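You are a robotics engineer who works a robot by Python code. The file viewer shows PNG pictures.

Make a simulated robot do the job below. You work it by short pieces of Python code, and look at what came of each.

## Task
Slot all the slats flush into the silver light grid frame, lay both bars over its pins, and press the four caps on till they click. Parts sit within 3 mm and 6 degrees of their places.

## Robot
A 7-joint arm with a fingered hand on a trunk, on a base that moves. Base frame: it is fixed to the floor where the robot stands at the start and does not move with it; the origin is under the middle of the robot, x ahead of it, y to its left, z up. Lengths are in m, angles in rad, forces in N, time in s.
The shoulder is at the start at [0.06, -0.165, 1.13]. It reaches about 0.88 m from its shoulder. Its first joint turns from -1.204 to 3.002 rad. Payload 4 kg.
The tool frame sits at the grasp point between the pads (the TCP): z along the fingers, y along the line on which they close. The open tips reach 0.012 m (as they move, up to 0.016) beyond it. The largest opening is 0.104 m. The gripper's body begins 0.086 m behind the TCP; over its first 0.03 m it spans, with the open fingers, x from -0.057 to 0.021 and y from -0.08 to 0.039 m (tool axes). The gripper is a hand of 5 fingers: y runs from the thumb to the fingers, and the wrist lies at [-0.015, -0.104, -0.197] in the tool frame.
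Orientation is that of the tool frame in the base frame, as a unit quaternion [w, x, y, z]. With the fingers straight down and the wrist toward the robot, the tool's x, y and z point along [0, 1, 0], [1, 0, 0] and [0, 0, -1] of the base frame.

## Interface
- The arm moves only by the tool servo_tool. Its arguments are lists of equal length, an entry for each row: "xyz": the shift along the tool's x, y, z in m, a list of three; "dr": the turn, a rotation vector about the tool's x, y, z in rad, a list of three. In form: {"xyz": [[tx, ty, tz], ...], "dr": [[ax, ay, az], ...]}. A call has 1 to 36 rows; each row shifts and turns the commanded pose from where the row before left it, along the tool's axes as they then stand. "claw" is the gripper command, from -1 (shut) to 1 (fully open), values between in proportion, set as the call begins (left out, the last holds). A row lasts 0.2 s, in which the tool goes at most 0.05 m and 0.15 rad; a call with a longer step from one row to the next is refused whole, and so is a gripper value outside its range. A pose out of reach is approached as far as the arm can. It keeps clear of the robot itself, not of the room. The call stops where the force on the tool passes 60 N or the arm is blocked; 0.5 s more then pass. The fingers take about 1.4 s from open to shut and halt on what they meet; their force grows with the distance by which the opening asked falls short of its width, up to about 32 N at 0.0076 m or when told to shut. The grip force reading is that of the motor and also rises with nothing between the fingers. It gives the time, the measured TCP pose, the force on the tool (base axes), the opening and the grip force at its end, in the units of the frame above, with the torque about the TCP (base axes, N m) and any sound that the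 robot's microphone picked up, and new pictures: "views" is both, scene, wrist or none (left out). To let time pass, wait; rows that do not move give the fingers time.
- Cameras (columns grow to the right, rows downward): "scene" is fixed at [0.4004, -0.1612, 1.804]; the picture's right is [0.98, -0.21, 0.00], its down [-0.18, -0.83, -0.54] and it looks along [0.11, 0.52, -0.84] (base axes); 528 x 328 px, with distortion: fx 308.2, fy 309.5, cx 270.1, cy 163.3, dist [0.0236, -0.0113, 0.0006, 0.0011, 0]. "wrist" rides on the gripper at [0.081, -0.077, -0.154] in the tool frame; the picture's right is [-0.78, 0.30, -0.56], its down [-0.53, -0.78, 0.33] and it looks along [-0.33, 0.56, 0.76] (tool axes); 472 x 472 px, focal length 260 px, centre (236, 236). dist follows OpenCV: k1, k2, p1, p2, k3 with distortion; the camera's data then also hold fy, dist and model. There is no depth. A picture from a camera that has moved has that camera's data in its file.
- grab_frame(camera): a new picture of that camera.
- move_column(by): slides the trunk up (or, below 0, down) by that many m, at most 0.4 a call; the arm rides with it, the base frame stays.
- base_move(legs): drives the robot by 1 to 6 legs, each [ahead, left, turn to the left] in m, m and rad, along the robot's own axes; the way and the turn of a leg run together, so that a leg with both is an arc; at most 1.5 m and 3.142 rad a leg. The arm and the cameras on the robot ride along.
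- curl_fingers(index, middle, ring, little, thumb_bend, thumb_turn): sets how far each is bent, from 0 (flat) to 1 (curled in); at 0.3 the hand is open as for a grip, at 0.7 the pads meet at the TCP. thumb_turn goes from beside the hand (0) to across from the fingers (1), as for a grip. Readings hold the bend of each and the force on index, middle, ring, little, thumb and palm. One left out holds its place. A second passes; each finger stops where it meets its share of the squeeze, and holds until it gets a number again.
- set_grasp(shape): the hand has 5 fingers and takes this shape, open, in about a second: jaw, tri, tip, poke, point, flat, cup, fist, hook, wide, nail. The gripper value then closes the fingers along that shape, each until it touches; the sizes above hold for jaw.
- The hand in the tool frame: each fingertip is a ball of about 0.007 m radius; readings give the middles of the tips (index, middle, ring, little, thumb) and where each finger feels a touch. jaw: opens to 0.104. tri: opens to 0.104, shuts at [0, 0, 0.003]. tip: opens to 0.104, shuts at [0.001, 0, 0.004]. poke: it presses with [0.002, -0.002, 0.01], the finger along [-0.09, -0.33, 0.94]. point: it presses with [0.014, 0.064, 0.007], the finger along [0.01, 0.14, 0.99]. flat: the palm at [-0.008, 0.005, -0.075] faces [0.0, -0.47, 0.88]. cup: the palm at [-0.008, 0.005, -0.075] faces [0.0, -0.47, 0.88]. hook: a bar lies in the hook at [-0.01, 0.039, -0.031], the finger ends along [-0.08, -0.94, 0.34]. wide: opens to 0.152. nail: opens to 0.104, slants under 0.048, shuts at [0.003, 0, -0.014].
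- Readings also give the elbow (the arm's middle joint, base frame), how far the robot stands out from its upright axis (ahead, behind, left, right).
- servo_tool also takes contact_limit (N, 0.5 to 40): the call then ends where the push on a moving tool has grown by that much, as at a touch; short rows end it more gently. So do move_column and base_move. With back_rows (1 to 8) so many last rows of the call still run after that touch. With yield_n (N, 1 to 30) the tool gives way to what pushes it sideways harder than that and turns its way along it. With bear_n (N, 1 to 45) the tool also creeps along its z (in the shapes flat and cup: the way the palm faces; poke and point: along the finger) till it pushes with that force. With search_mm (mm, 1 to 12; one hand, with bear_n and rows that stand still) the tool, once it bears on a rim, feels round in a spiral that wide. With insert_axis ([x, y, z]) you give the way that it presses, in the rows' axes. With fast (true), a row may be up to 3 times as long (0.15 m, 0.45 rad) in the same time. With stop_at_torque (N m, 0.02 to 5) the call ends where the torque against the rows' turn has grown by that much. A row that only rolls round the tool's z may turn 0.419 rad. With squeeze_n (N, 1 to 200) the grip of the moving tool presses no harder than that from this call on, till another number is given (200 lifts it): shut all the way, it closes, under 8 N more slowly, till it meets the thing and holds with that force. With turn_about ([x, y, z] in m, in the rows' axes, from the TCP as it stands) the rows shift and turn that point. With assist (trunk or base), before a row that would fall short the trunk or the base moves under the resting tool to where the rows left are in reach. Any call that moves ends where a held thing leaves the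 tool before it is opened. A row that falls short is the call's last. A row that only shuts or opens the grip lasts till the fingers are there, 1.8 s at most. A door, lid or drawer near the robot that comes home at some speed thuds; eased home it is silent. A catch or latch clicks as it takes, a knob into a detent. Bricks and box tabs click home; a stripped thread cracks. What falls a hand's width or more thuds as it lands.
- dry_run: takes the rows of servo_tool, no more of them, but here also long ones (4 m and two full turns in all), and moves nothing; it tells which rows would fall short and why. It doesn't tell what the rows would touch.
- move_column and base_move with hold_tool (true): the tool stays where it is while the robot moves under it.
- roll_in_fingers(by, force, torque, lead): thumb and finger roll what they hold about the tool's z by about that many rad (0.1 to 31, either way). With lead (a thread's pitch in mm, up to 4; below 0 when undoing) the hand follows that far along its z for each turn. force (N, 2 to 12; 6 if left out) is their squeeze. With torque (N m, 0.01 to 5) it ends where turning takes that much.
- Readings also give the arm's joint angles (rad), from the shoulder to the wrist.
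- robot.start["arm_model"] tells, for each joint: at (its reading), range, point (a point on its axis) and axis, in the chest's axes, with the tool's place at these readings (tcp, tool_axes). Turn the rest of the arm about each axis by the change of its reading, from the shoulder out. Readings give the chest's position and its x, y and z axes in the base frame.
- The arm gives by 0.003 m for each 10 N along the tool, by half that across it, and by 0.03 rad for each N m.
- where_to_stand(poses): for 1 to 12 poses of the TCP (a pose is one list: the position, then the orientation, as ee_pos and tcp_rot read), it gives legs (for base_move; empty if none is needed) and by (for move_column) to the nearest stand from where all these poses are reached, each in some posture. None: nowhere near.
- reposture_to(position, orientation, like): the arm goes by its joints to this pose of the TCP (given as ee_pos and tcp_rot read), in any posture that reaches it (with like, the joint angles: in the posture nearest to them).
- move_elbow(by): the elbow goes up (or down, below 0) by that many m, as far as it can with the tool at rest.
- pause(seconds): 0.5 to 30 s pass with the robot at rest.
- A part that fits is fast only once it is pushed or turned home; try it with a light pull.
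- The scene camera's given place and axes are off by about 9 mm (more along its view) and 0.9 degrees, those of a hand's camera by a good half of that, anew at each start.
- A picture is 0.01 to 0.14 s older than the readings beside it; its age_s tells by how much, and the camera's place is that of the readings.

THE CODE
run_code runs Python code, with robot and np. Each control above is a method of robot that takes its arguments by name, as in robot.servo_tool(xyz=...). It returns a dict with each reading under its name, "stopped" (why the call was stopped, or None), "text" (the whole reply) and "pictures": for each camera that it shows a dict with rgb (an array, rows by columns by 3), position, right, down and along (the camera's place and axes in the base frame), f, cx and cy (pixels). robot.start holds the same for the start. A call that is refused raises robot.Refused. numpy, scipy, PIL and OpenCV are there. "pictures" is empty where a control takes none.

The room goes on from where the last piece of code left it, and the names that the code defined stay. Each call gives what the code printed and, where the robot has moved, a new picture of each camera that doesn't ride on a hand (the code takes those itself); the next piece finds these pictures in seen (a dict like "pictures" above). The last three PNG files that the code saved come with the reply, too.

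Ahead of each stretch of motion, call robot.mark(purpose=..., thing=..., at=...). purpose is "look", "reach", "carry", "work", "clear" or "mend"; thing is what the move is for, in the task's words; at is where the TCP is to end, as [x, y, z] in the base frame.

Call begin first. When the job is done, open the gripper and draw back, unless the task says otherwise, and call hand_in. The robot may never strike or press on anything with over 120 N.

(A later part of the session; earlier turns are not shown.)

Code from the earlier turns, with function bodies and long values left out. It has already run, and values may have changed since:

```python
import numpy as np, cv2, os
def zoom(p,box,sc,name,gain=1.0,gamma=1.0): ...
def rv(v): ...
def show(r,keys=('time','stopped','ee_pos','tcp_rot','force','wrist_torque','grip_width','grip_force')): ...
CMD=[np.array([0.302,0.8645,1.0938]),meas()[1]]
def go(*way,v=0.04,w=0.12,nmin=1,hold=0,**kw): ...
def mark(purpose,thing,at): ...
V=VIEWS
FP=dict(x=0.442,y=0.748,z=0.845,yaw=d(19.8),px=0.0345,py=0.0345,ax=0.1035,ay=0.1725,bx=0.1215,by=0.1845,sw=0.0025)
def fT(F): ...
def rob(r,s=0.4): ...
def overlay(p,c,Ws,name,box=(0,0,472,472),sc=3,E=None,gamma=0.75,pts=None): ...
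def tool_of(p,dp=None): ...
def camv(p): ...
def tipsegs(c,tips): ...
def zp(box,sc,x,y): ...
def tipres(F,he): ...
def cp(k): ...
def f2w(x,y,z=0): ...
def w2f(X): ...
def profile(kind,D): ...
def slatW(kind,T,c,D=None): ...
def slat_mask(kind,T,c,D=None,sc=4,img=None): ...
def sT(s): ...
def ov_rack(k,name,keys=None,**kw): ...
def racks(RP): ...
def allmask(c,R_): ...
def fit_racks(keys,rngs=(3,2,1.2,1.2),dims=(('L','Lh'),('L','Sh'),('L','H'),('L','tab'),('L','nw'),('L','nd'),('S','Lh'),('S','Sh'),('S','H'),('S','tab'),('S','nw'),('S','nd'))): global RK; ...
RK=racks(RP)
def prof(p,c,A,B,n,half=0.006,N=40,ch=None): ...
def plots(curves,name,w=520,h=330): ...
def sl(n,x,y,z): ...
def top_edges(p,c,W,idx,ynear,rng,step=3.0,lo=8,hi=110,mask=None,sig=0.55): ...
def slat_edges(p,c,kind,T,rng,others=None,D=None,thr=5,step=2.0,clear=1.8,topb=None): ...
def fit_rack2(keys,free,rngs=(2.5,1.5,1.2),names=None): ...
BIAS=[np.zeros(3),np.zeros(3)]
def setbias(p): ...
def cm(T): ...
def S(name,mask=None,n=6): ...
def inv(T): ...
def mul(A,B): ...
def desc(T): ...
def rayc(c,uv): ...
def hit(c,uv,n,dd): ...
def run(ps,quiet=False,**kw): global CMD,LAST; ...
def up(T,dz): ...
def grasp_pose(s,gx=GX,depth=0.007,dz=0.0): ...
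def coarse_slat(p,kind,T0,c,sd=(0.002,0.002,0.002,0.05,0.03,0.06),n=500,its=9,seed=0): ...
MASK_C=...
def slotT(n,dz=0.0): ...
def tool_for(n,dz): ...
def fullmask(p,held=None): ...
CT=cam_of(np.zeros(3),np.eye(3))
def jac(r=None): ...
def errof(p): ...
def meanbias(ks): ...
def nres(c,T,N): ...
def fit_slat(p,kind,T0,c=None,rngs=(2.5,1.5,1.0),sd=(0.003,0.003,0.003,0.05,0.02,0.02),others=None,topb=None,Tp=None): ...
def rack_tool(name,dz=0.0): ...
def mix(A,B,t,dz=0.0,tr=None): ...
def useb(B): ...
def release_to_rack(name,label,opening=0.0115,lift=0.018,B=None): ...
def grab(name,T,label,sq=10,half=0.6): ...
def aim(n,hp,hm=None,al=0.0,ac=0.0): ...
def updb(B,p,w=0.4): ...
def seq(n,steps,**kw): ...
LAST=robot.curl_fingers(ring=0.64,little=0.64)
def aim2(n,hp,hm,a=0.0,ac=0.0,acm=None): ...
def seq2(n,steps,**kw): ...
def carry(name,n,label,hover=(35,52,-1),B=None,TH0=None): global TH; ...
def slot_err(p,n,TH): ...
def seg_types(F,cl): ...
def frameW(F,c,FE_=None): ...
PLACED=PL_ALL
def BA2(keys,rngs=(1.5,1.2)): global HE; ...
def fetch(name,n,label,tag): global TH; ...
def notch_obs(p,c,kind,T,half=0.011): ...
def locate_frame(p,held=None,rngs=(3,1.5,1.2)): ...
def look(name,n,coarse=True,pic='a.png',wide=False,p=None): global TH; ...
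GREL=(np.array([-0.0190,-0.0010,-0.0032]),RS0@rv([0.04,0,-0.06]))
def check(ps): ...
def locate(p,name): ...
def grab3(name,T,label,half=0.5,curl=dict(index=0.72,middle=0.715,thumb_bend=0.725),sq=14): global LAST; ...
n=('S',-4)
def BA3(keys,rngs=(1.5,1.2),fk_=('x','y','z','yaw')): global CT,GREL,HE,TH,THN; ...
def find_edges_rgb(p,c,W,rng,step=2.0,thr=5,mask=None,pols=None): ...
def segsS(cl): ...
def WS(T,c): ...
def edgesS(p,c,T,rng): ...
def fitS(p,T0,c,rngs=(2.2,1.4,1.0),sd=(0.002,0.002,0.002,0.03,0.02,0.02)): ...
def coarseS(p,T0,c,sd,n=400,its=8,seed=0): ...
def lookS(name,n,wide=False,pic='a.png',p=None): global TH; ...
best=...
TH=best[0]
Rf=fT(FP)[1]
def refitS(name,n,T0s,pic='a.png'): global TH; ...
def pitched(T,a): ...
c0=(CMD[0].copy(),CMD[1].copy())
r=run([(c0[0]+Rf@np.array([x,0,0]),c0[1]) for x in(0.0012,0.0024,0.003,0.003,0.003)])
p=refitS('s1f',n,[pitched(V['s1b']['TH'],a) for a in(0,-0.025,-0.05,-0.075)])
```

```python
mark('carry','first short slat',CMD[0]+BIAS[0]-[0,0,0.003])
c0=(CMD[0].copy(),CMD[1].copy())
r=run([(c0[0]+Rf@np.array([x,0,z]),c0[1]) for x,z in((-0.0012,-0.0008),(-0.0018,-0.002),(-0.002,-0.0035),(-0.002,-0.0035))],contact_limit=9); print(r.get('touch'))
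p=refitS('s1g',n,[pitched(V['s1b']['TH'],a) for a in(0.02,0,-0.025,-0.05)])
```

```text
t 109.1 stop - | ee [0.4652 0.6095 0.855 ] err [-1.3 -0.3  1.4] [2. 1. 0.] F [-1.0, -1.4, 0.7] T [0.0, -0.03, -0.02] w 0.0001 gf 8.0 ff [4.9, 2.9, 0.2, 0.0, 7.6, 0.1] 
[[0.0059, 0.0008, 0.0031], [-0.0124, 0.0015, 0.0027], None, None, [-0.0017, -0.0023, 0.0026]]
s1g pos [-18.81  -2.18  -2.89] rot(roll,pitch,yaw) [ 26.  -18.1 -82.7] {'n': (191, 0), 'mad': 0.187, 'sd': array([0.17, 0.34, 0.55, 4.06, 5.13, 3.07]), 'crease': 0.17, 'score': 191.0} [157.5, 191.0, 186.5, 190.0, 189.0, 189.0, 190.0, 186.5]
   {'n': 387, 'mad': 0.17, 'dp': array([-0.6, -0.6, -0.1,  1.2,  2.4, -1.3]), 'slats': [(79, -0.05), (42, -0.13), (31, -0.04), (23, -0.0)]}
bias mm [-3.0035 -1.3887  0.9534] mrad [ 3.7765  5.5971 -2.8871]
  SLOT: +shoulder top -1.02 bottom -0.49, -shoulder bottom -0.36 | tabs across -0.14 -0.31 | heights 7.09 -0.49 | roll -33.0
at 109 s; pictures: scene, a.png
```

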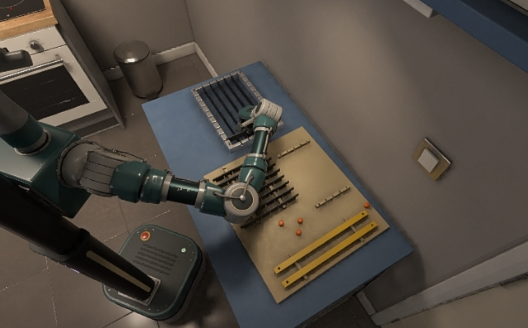

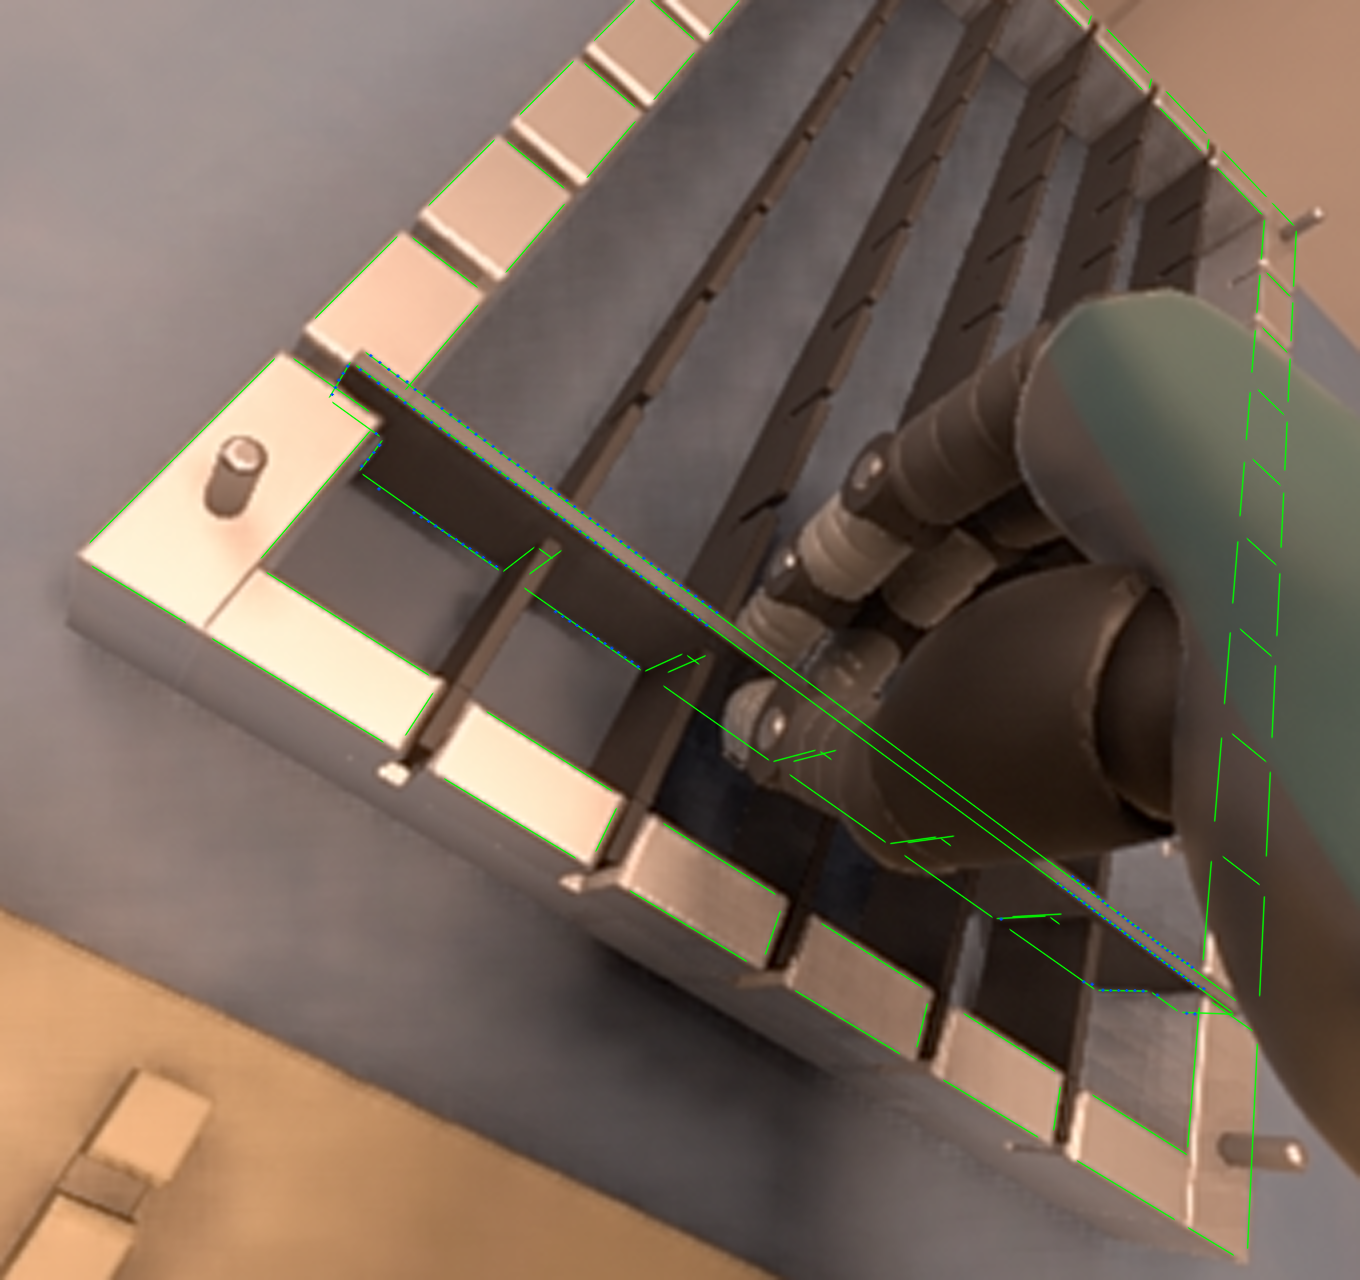

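```python
c0=(CMD[0].copy(),CMD[1].copy())
r=run([(c0[0]+Rf@np.array([x,0,z]),c0[1]) for x,z in((-0.0004,-0.0018),(-0.0006,-0.0035),(-0.0006,-0.0047))],contact_limit=8); print(r.get('touch'))
p=refitS('s1h',n,[pitched(V['s1g']['TH'],a) for a in(0.035,0.02,0.0)])
```

```text
t 109.9 stop - | ee [0.464  0.6093 0.8505] err [-1.9 -0.3  1.6] [2. 1. 0.] F [-0.8, -0.2, 1.4] T [0.04, -0.03, -0.04] w 0.0002 gf 8.1 ff [5.1, 2.9, 0.6, 0.0, 7.6, 0.1] 
[[0.006, 0.0005, 0.0027], [-0.0116, 0.0017, 0.0023], [-0.0214, 0.0137, -0.0013], None, [-0.0008, -0.0019, 0.0023]]
s1h pos [-18.39  -2.36  -4.1 ] rot(roll,pitch,yaw) [ 24.5   9.3 -80.6] {'n': (192, 0), 'mad': 0.15, 'sd': array([0.2 , 0.31, 0.53, 3.55, 4.85, 2.73]), 'crease': 0.18, 'score': 183.0} [183.0, 182.0, 182.0, 181.0, 99.0, 183.0]
   {'n': 382, 'mad': 0.16, 'dp': array([-0.7, -0.7, -0.5,  2.2,  3.7, -1.6]), 'slats': [(79, -0.09), (43, 0.07), (30, -0.09), (26, -0.0)]}
bias mm [-3.0299 -1.3655  1.703 ] mrad [ 3.9248  5.6232 -2.8622]
  SLOT: +shoulder top -0.38 bottom -0.25, -shoulder bottom -0.25 | tabs across 0.15 -0.19 | heights 1.42 -0.35 | roll -35.9
at 110 s; pictures: scene, a.png
```

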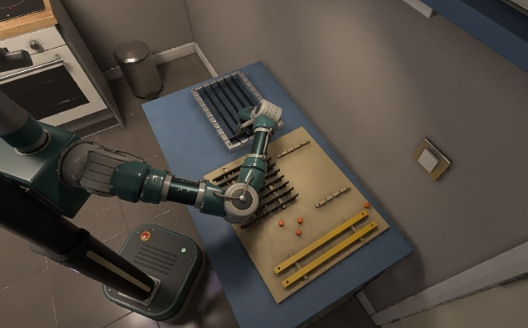

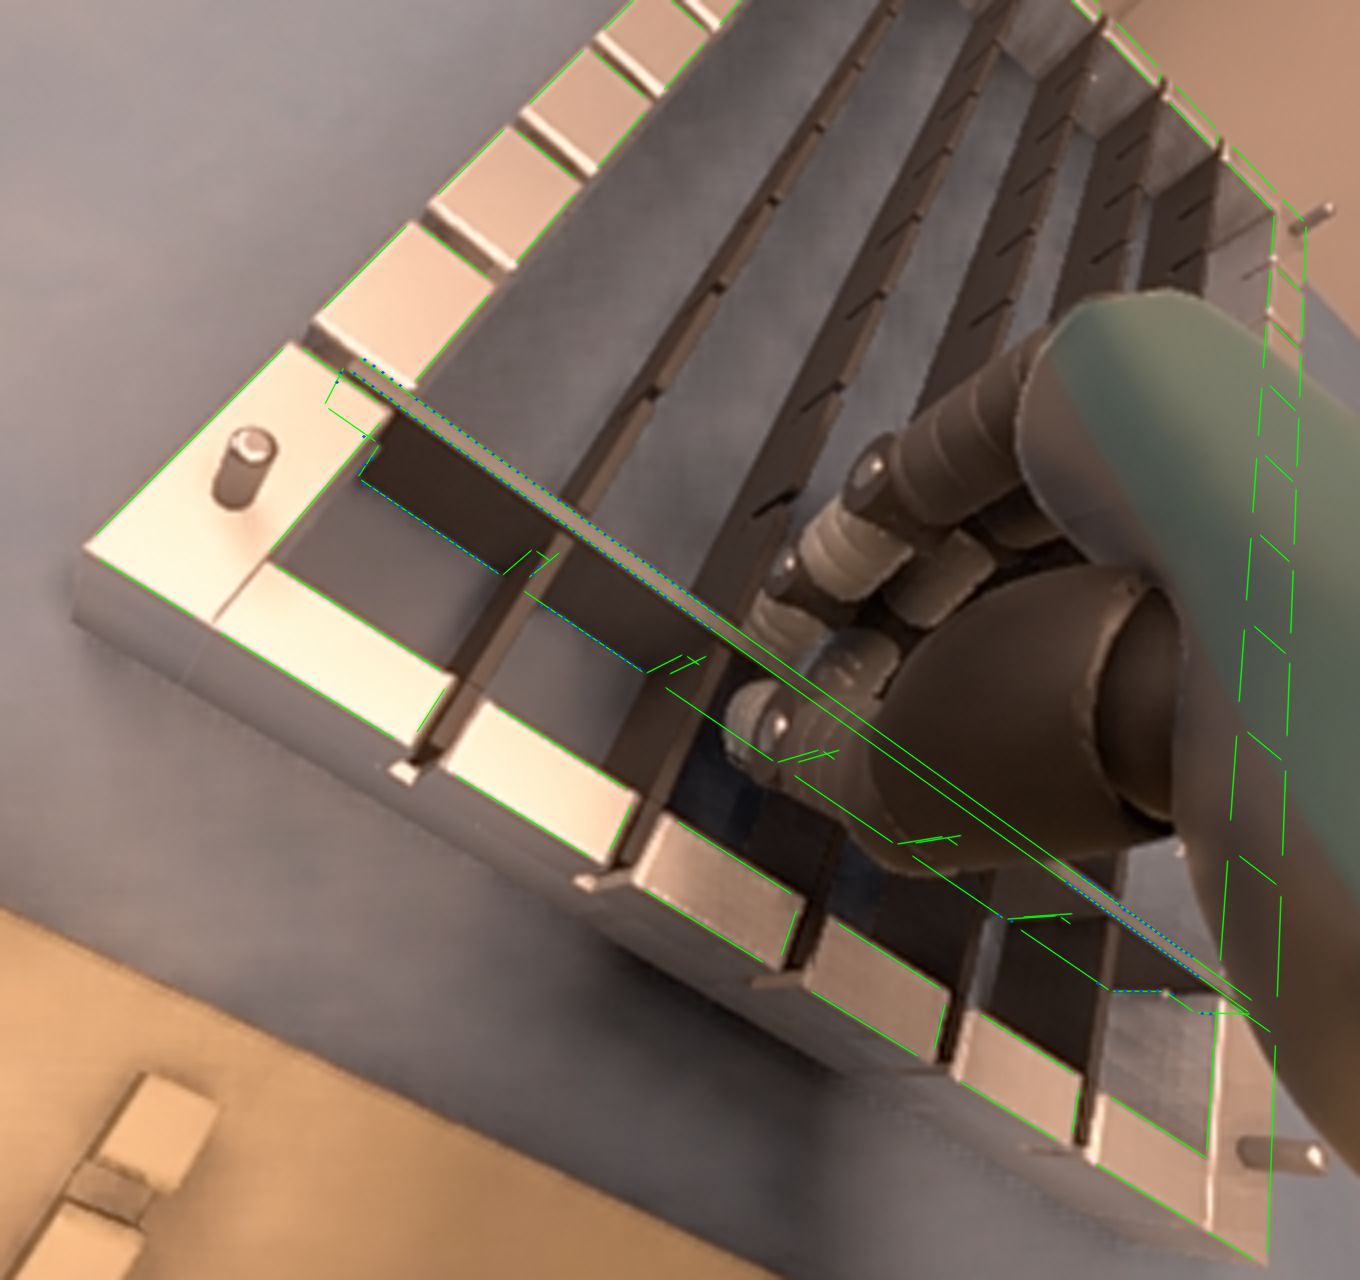

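```python
PLACED[n]=slotT(n)
BRS=[np.array([-0.002,-0.0014,0.002]),np.array([0.002,0.004,-0.003])]
BFS=[np.array([-0.0012,-0.0011,0.0007]),np.array([0.003,0.006,-0.003])]
THN=V['s1b']['TH']; print(desc(GREL),desc(THN))
def fetchS(name,n,label,tag):
    global TH
    p,T,E=release_to_rack(name,label,opening=0.010,B=BRS)
    if np.abs(T[0]-[GREL[0][0],GREL[0][1],GREL[0][2]+0.017]).max()>0.0045: print('off'); return p
    updb(BRS,p,0.4)
    if not grab3(name,T,label): return None
    carry(name,n,label,hover=(35,49,0.5),B=BFS)
    return lookS(tag,n,wide=True)
n=('S',-3); p=fetchS('S2',n,'second short slat','s2a')
```

```text
pos [-17.89  -2.18  -5.2 ] rot(roll,pitch,yaw) [ 38.9  -0.  -59.6] pos [-18.02  -1.56  -4.39] rot(roll,pitch,yaw) [ 55.6   7.6 -80.4]
t 113.0 stop - | ee [0.395  0.4446 0.8735] err [-2.4  0.3  2.7] [1. 7. 1.] F [0.0, 0.1, 0.6] T [-0.02, 0.04, 0.04] w 0.0095 gf 0.0 ff [0.0, 0.0, 0.0, 0.1, 0.0, 0.0] 
S2 pos [-18.18  -5.12  10.77] rot(roll,pitch,yaw) [ 41.8   0.6 -64. ] inliers 376 dp [-1.1  0.2 -0.9 -6.3 -5.5  1.5] bias [-3.2  0.6  1.1 -7.6  1.1  1.4]
t 114.1 stop - | ee [0.3975 0.4427 0.8556] err [-1.1  0.3  0.9] [1. 7. 1.] F [-0.3, -0.4, -0.4] T [0.0, 0.0, -0.02] w 0.0095 gf 0.0 ff [0.0, 0.0, 0.1, 0.1, 0.0, 0.0] 
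time 115.2 | force [0.3, 0.7, 1.6] | finger forces [4.0, 3.1, 0.1, 0.0, 7.2, 0.0] | fingertips [[0.0072, 0.0059, 0.003], [-0.0113, 0.0055, 0.0026], [-0.0267, 0.0127, 0.0002], [-0.0425, 0.0142, -0.0117], [0.0013, -0.0086, 0.0047]]
t 117.5 stop - | ee [0.4513 0.6396 0.8913] err [-0.  -1.2  1.6] [-5.  2.  0.] F [0.8, -1.0, -0.6] T [0.0, -0.01, -0.02] w 0.0001 gf 7.0 ff [3.9, 2.9, 0.0, 0.0, 6.7, 0.1] 
s2a pos [-17.54  -6.09  -6.63] rot(roll,pitch,yaw) [-166.8   -0.7  -69.7] {'n': (228, 1), 'mad': 0.107, 'sd': array([0.16, 0.26, 0.63, 2.61, 6.  , 2.1 ]), 'crease': 0.16, 'score': 214.0} [55.0, 214.0, 102.0] 
  frame {'n': 437, 'mad': 0.19, 'dp': array([-1.4,  0.4, -0.2,  2.6,  3.6, -1.1]), 'slats': [(86, -0.08), (75, -0.13), (55, -0.02), (52, -0.01), (15, -0.01), (53, 0.37)]}
bias mm [-1.4008 -0.4785  0.5901] mrad [-1.1225  5.9916 -1.7365]
  SLOT: +shoulder top 1.09 bottom 0.42, -shoulder bottom 0.68 | tabs across 2.11 -0.68 | heights 39.04 49.41 | roll -217.6
at 117 s; pictures: scene, a.png
```

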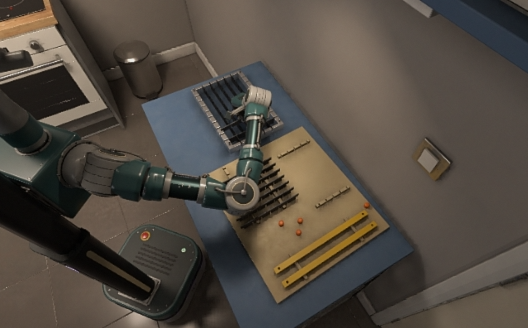

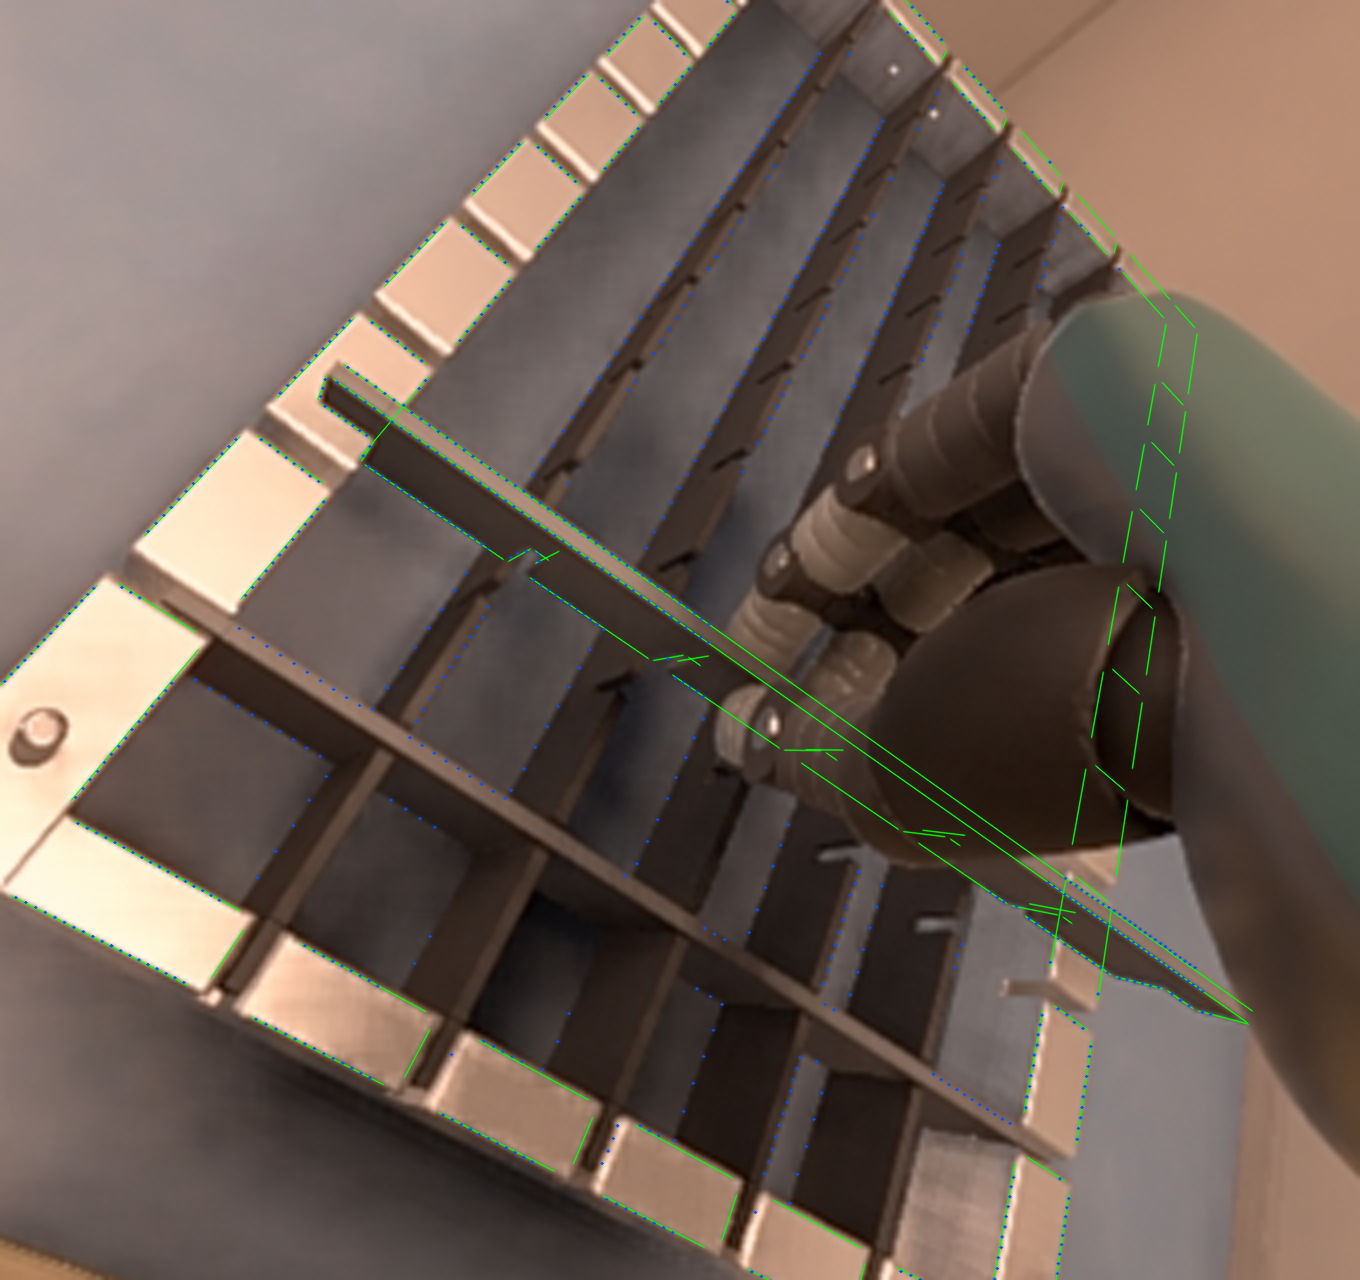

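```python
updb(BFS,p,0.4); print(LAST['fingertips'],LAST['touch'])
r=go(cm(aim2(n,33,47,0.5)),w=0.08)
p=lookS('s2b',n,wide=True); print(LAST['fingertips'],LAST['joint angles'])
```

```text
[[0.0066, 0.0052, 0.0016], [-0.0113, 0.0037, 0.0029], [-0.0267, 0.0127, 0.0002], [-0.0425, 0.0142, -0.0117], [0.0016, -0.0097, 0.0041]] [[0.008, -0.0002, 0.0029], [-0.0098, -0.0014, 0.0039], None, None, [0.0, -0.0029, 0.0031]]
t 119.4 stop - | ee [0.4482 0.6434 0.8847] err [-2.5 -0.4  0.2] [-1. -0.  0.] F [-0.4, -0.7, -0.7] T [-0.02, 0.01, 0.05] w 0.0001 gf 6.9 ff [3.6, 2.8, 0.0, 0.0, 6.7, 0.1] 
s2b pos [-17.81  -6.79  -7.74] rot(roll,pitch,yaw) [-172.3   -8.1  -68.1] {'n': (218, 1), 'mad': 0.119, 'sd': array([0.19, 0.23, 0.69, 2.82, 6.48, 2.03]), 'crease': 0.09, 'score': 221.5} [221.5, 221.5, 220.5] 
  frame {'n': 496, 'mad': 0.201, 'dp': array([ 0. , -0.3, -0.2,  0.7,  2.9, -1.4]), 'slats': [(88, 0.04), (86, -0.02), (75, 0.12), (63, 0.03), (30, 0.07)]}
bias mm [-2.5799 -0.4541 -0.2811] mrad [-0.0929  2.2111 -2.0983]
  SLOT: +shoulder top 1.49 bottom 0.57, -shoulder bottom 0.95 | tabs across -0.23 -0.56 | heights 33.88 46.89 | roll -2.6
[[0.0066, 0.0052, 0.0016], [-0.0113, 0.0037, 0.0029], [-0.0267, 0.0127, 0.0002], [-0.0425, 0.0142, -0.0117], [0.0016, -0.0097, 0.0041]] [0.778, 1.084, -0.579, 1.651, 1.45, -1.419, -0.611]
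at 119 s; pictures: scene, a.png
```

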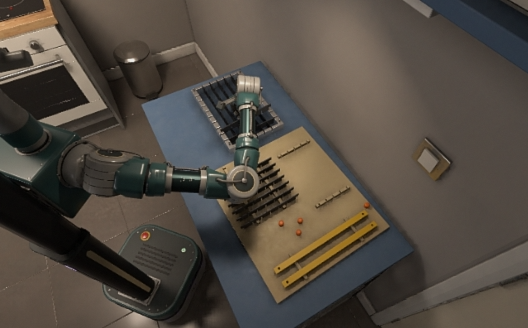

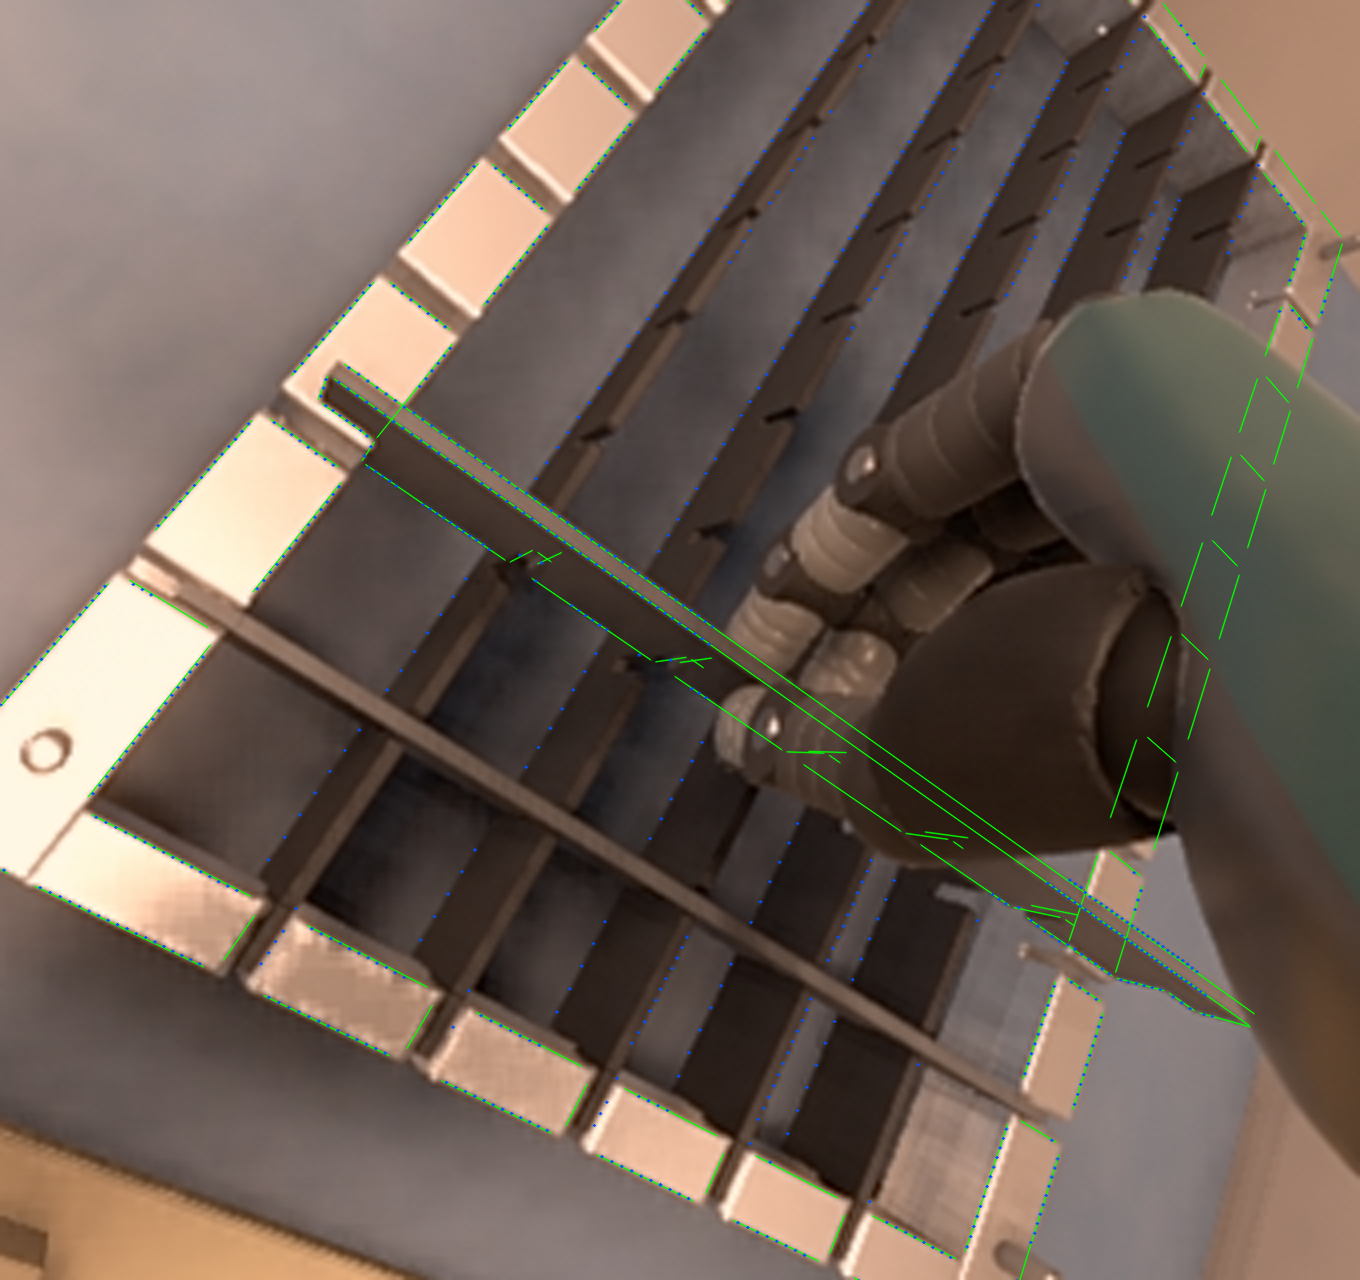

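```python
import inspect
print(n, list(RK.keys()), list(PLACED.keys()))
show(LAST,None) if False else print(LAST['text'][:1500])
zoom(V['s2b'],(0,0,472,472),2,'a.png')
```

```text
('S', -3) ['S3', 'S4', 'S5', 'S6', 'S7', 'S8', 'S9'] [('L', -2), ('L', -1), ('L', 0), ('L', 1), ('L', 2), ('S', -4)]
time: 119.4
ee_pos: [0.4482, 0.6434, 0.8847]
tcp_rot: [0.05, -0.203, 0.975, -0.079]
force: [-0.4, -0.7, -0.7]
wrist_torque: [-0.02, 0.01, 0.05]
grip_width: 0.0001
grip_force: 6.9
shape: fingers
bend: [0.71, 0.71, 0.67, 0.66, 0.7, 1.0]
finger forces: [3.6, 2.8, 0.0, 0.0, 6.7, 0.1]
fingertips: [[0.0066, 0.0052, 0.0016], [-0.0113, 0.0037, 0.0029], [-0.0267, 0.0127, 0.0002], [-0.0425, 0.0142, -0.0117], [0.0016, -0.0097, 0.0041]]
touch: [[0.0084, 0.0002, 0.0033], [-0.0102, -0.0008, 0.0028], -, -, [-0.0003, -0.0024, 0.0026]]
joint angles: [0.778, 1.084, -0.579, 1.651, 1.45, -1.419, -0.611]
elbow: [0.3988, 0.2813, 1.0178]
joints allow a turn about the tool's z of: [1.92, -2.443]
trunk travel left (down, up): [-0.625, 0.285]
robot x, y, heading: [-0.0973, 0.3526, 1.037]
stands out: [0.598, 0.24, 0.24, 0.539]
chest position: [-0.0927, 0.3525, 1.1286]
chest axes: [[0.5109, 0.8596, -0.0022], [-0.8596, 0.5109, 0.0036], [0.0042, 0.0001, 1.0]]
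at 119 s; pictures: a.png
```

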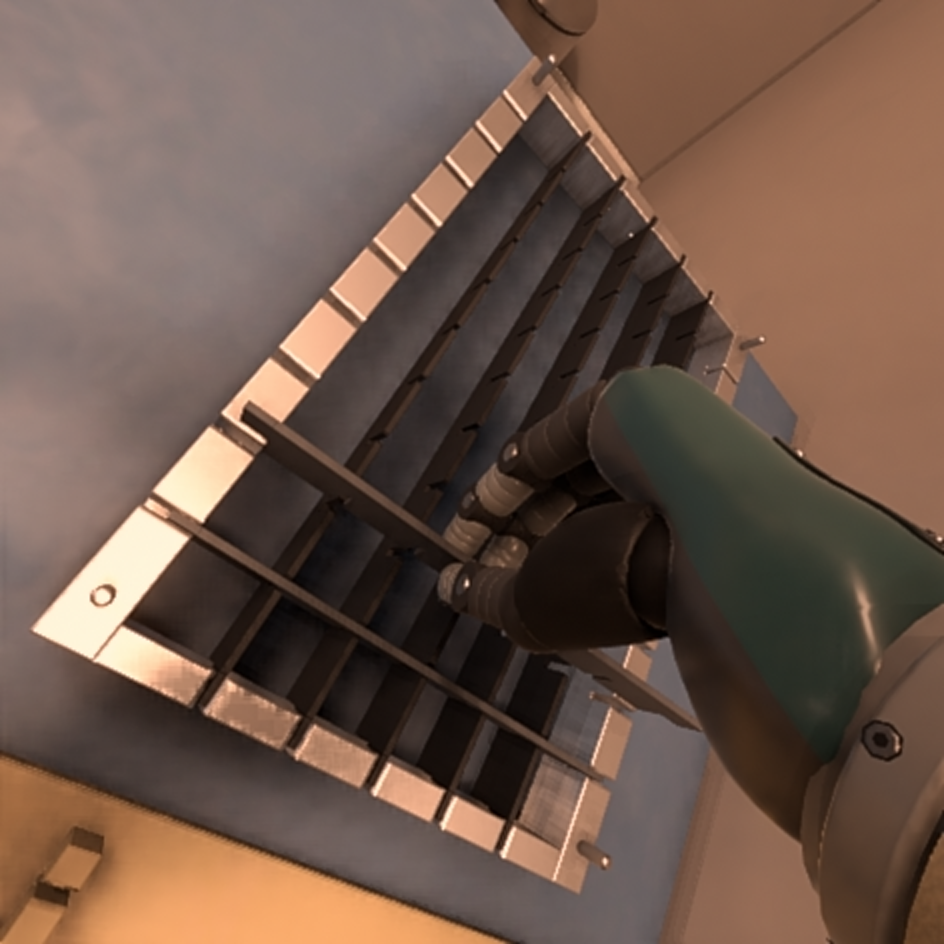

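```python
mark('carry','second short slat',aim2(n,0,0)[0])
r=seq2(n,[(28,42,0.3),(22,37,0.4),(17.5,32.5,0.4)],contact_limit=5)
p=lookS('s2c',n)
```

```text
t 120.4 stop - | ee [0.4504 0.6427 0.869 ] err [-1.4 -1.1  0. ] [-4.  3. -2.] F [2.4, 1.2, 1.1] T [0.0, 0.03, -0.02] w 0.0002 gf 6.8 ff [4.2, 2.8, 0.0, 0.1, 6.7, 0.0] 
s2c pos [-18.69  -7.14  -7.03] rot(roll,pitch,yaw) [-177.6  -69.1  -64.4] {'n': (219, 1), 'mad': 0.138, 'sd': array([0.18, 0.34, 0.96, 3.64, 8.48, 2.84]), 'crease': 0.09, 'score': 200.0} [87.5, 199.5, 200.0] 
  frame {'n': 546, 'mad': 0.213, 'dp': array([-0.7,  0.6,  0. ,  0.5,  2.4, -0.5]), 'slats': [(96, 0.25), (98, 0.11), (78, 0.04), (61, 0.09), (54, -0.12)]}
bias mm [-2.3723 -0.5667 -0.0416] mrad [-2.8612  4.7074 -2.1828]
  SLOT: +shoulder top 0.47 bottom 0.38, -shoulder bottom 0.39 | tabs across 0.38 0.71 | heights 23.96 25.26 | roll -1.5
at 120 s; pictures: scene, a.png
```

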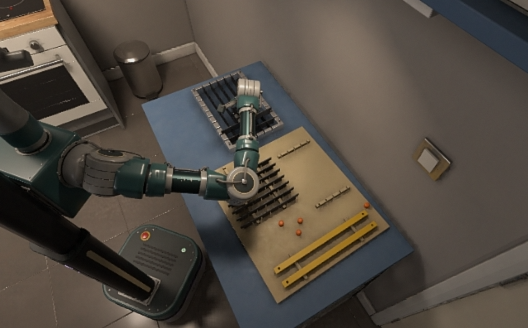

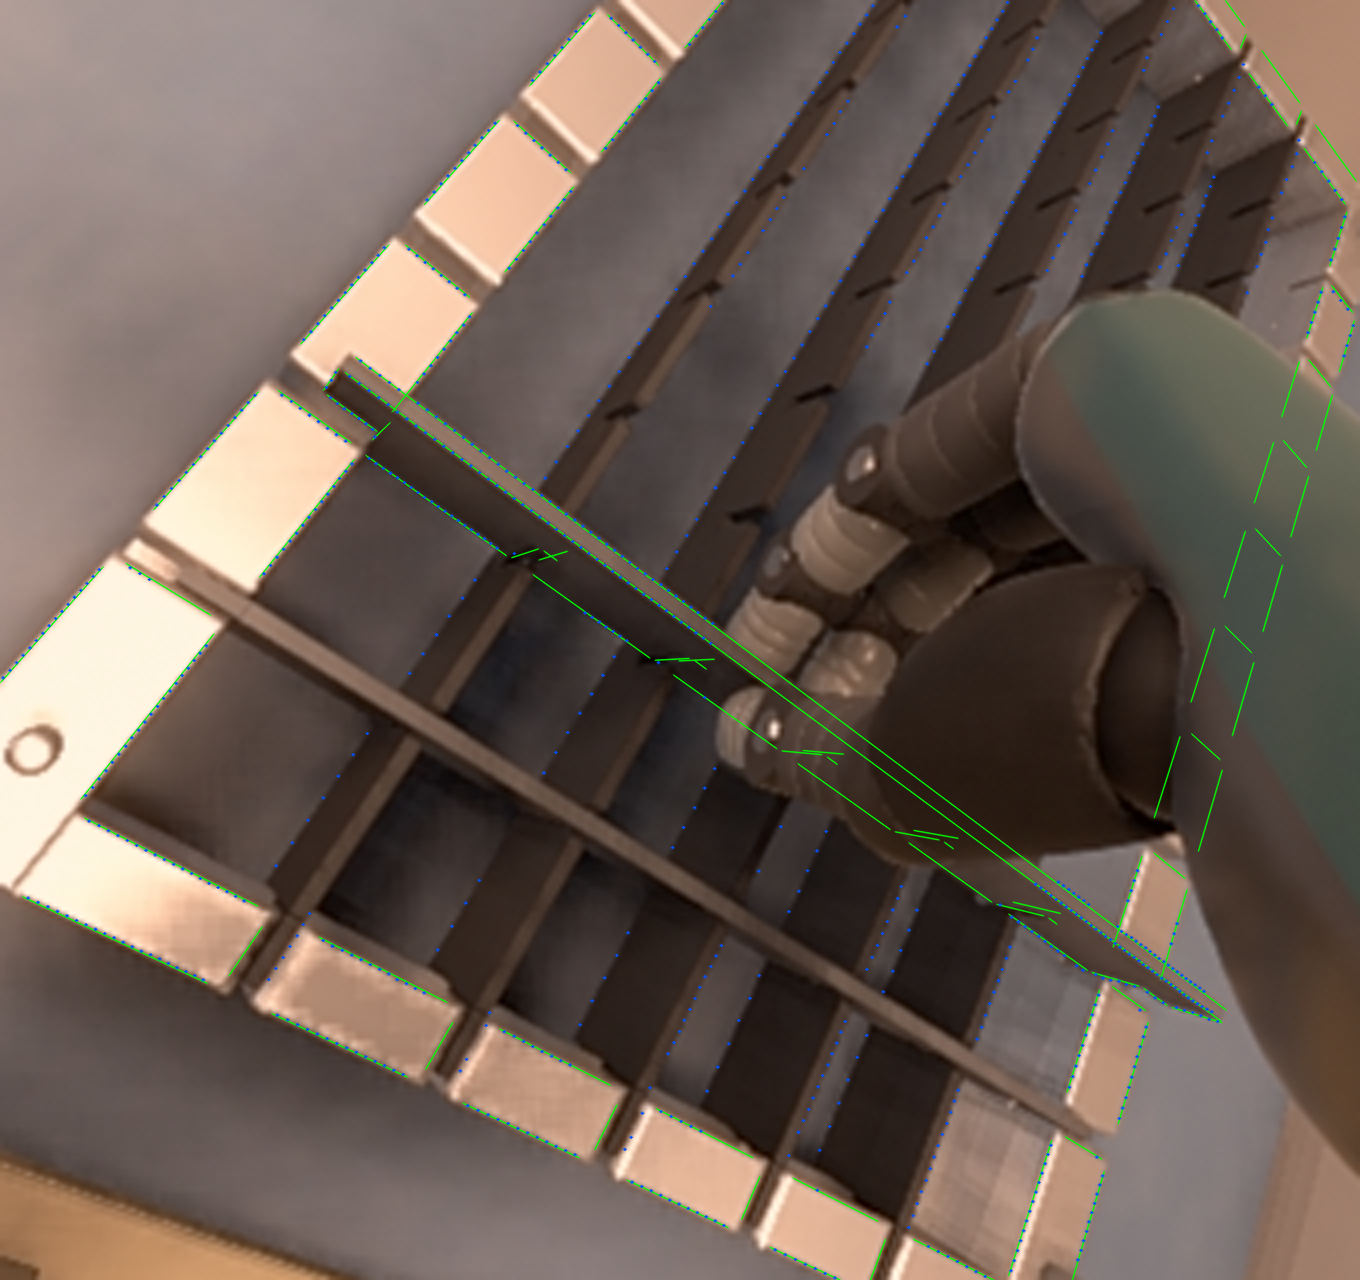

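```python
TH=V['s2b']['TH']; BIAS[0]=(errof(V['s2b'])[:3]+errof(V['s2c'])[:3])/2; BIAS[1]=(errof(V['s2b'])[3:]+errof(V['s2c'])[3:])/2
for s in [(19,27,0.0),(17.5,22.5,0.0)]:
    T=cm(aim2(n,*s)); print(Rf.T@(T[0]-CMD[0])*1e3)
r=seq2(n,[(19,27,0.0),(17.5,22.5,0.0)],contact_limit=5)
p=lookS('s2d',n,wide=True)
```

```text
[ 0.6724  0.088  -1.5397]
[ 0.7952  0.088  -4.2882]
t 121.2 stop - | ee [0.451  0.6439 0.8648] err [-1.5 -0.2  0.1] [-2. -0. -1.] F [1.8, 0.9, -0.9] T [-0.02, 0.02, 0.02] w 0.0002 gf 6.7 ff [4.1, 2.8, 0.1, 0.0, 6.7, 0.0] 
s2d pos [-18.31  -6.64  -5.98] rot(roll,pitch,yaw) [-185.6  -53.1  -69.4] {'n': (213, 1), 'mad': 0.115, 'sd': array([0.22, 0.31, 0.93, 3.4 , 8.26, 2.57]), 'crease': 0.09, 'score': 193.5} [193.5, 191.0, 193.5] 
  frame {'n': 562, 'mad': 0.186, 'dp': array([-0.6, -0.2, -0.1,  2.6,  2. , -1.3]), 'slats': [(96, 0.03), (91, -0.0), (62, 0.09), (55, -0.07), (41, -0.22)]}
bias mm [-2.2925 -0.8505 -0.0717] mrad [ 1.3459  3.279  -2.7541]
  SLOT: +shoulder top 0.06 bottom 0.37, -shoulder bottom 0.42 | tabs across -0.26 0.90 | heights 20.54 16.17 | roll -14.4
at 121 s; pictures: scene, a.png
```

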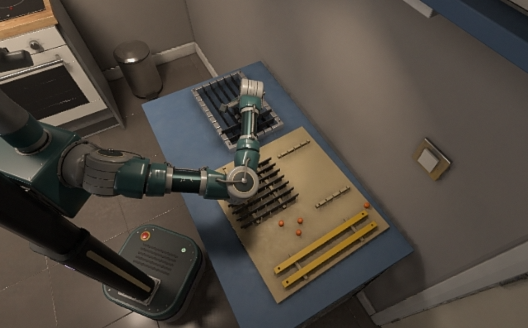

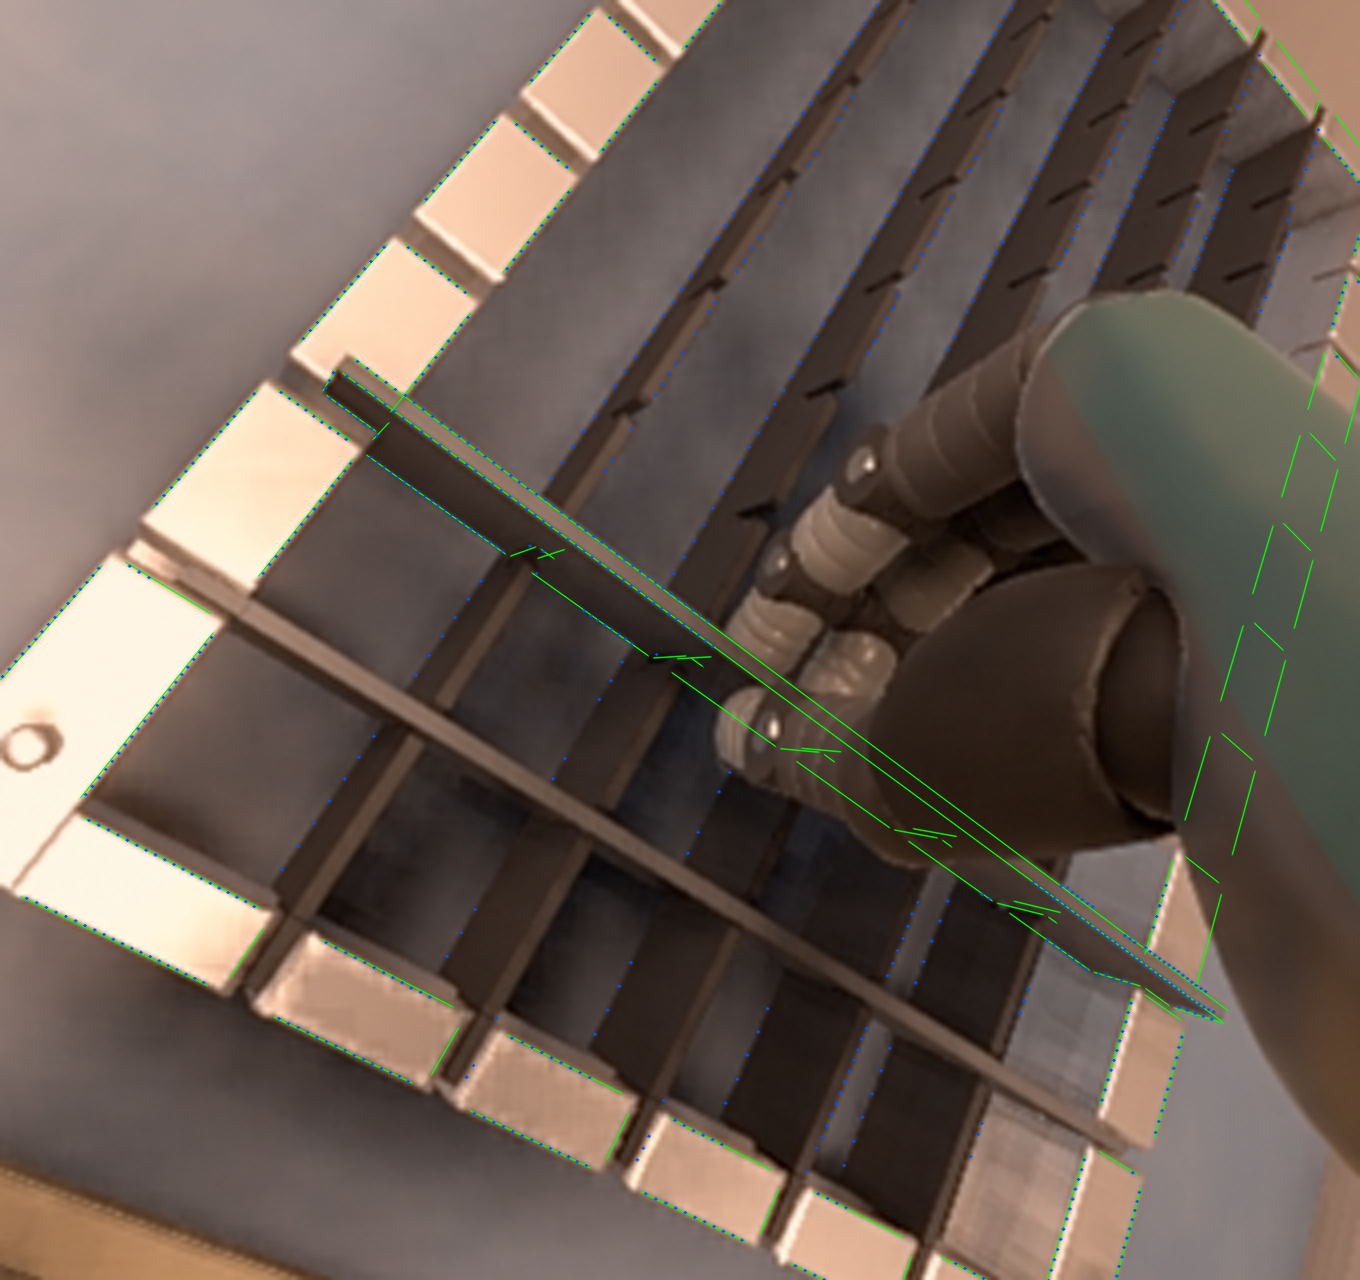

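```python
def ff(r=None):
    r=r or LAST; return np.round(Rf.T@(np.array(r['force'])-F0),1)
F0=np.array([-0.4,-0.7,-0.7])
r=seq2(n,[(18.5,14,-1.0),(16,11,-1.1),(13,8.5,-1.1)],contact_limit=5); print(ff())
p=lookS('s2e',n,wide=True)
```

```text
t 122.1 stop - | ee [0.4523 0.6446 0.8585] err [-1.2 -0.2  1.5] [-1.  4.  2.] F [2.2, -0.9, 2.9] T [-0.02, 0.02, -0.01] w 0.0007 gf 7.3 ff [3.5, 3.7, 0.0, 0.0, 7.5, 0.1] 
[ 2.4 -1.1  3.6]
s2e pos [-18.79  -7.78  -5.88] rot(roll,pitch,yaw) [-189.5 -108.   -65.2] {'n': (214, 1), 'mad': 0.113, 'sd': array([0.18, 0.34, 1.04, 3.7 , 8.44, 2.62]), 'crease': 0.1, 'score': 200.0} [200.0, 186.0, 188.5] 
  frame {'n': 576, 'mad': 0.194, 'dp': array([-1.4, -0.2,  0.1, -0.2,  2.5, -1.5]), 'slats': [(108, -0.02), (94, -0.06), (61, -0.41), (59, 0.16), (58, -0.38)]}
bias mm [-2.6892 -0.3811  1.4696] mrad [-0.9557  8.1023  0.2193]
  SLOT: +shoulder top -0.91 bottom 0.31, -shoulder bottom 0.99 | tabs across 0.68 0.20 | heights 21.04 3.70 | roll -1.4
at 122 s; pictures: scene, a.png
```

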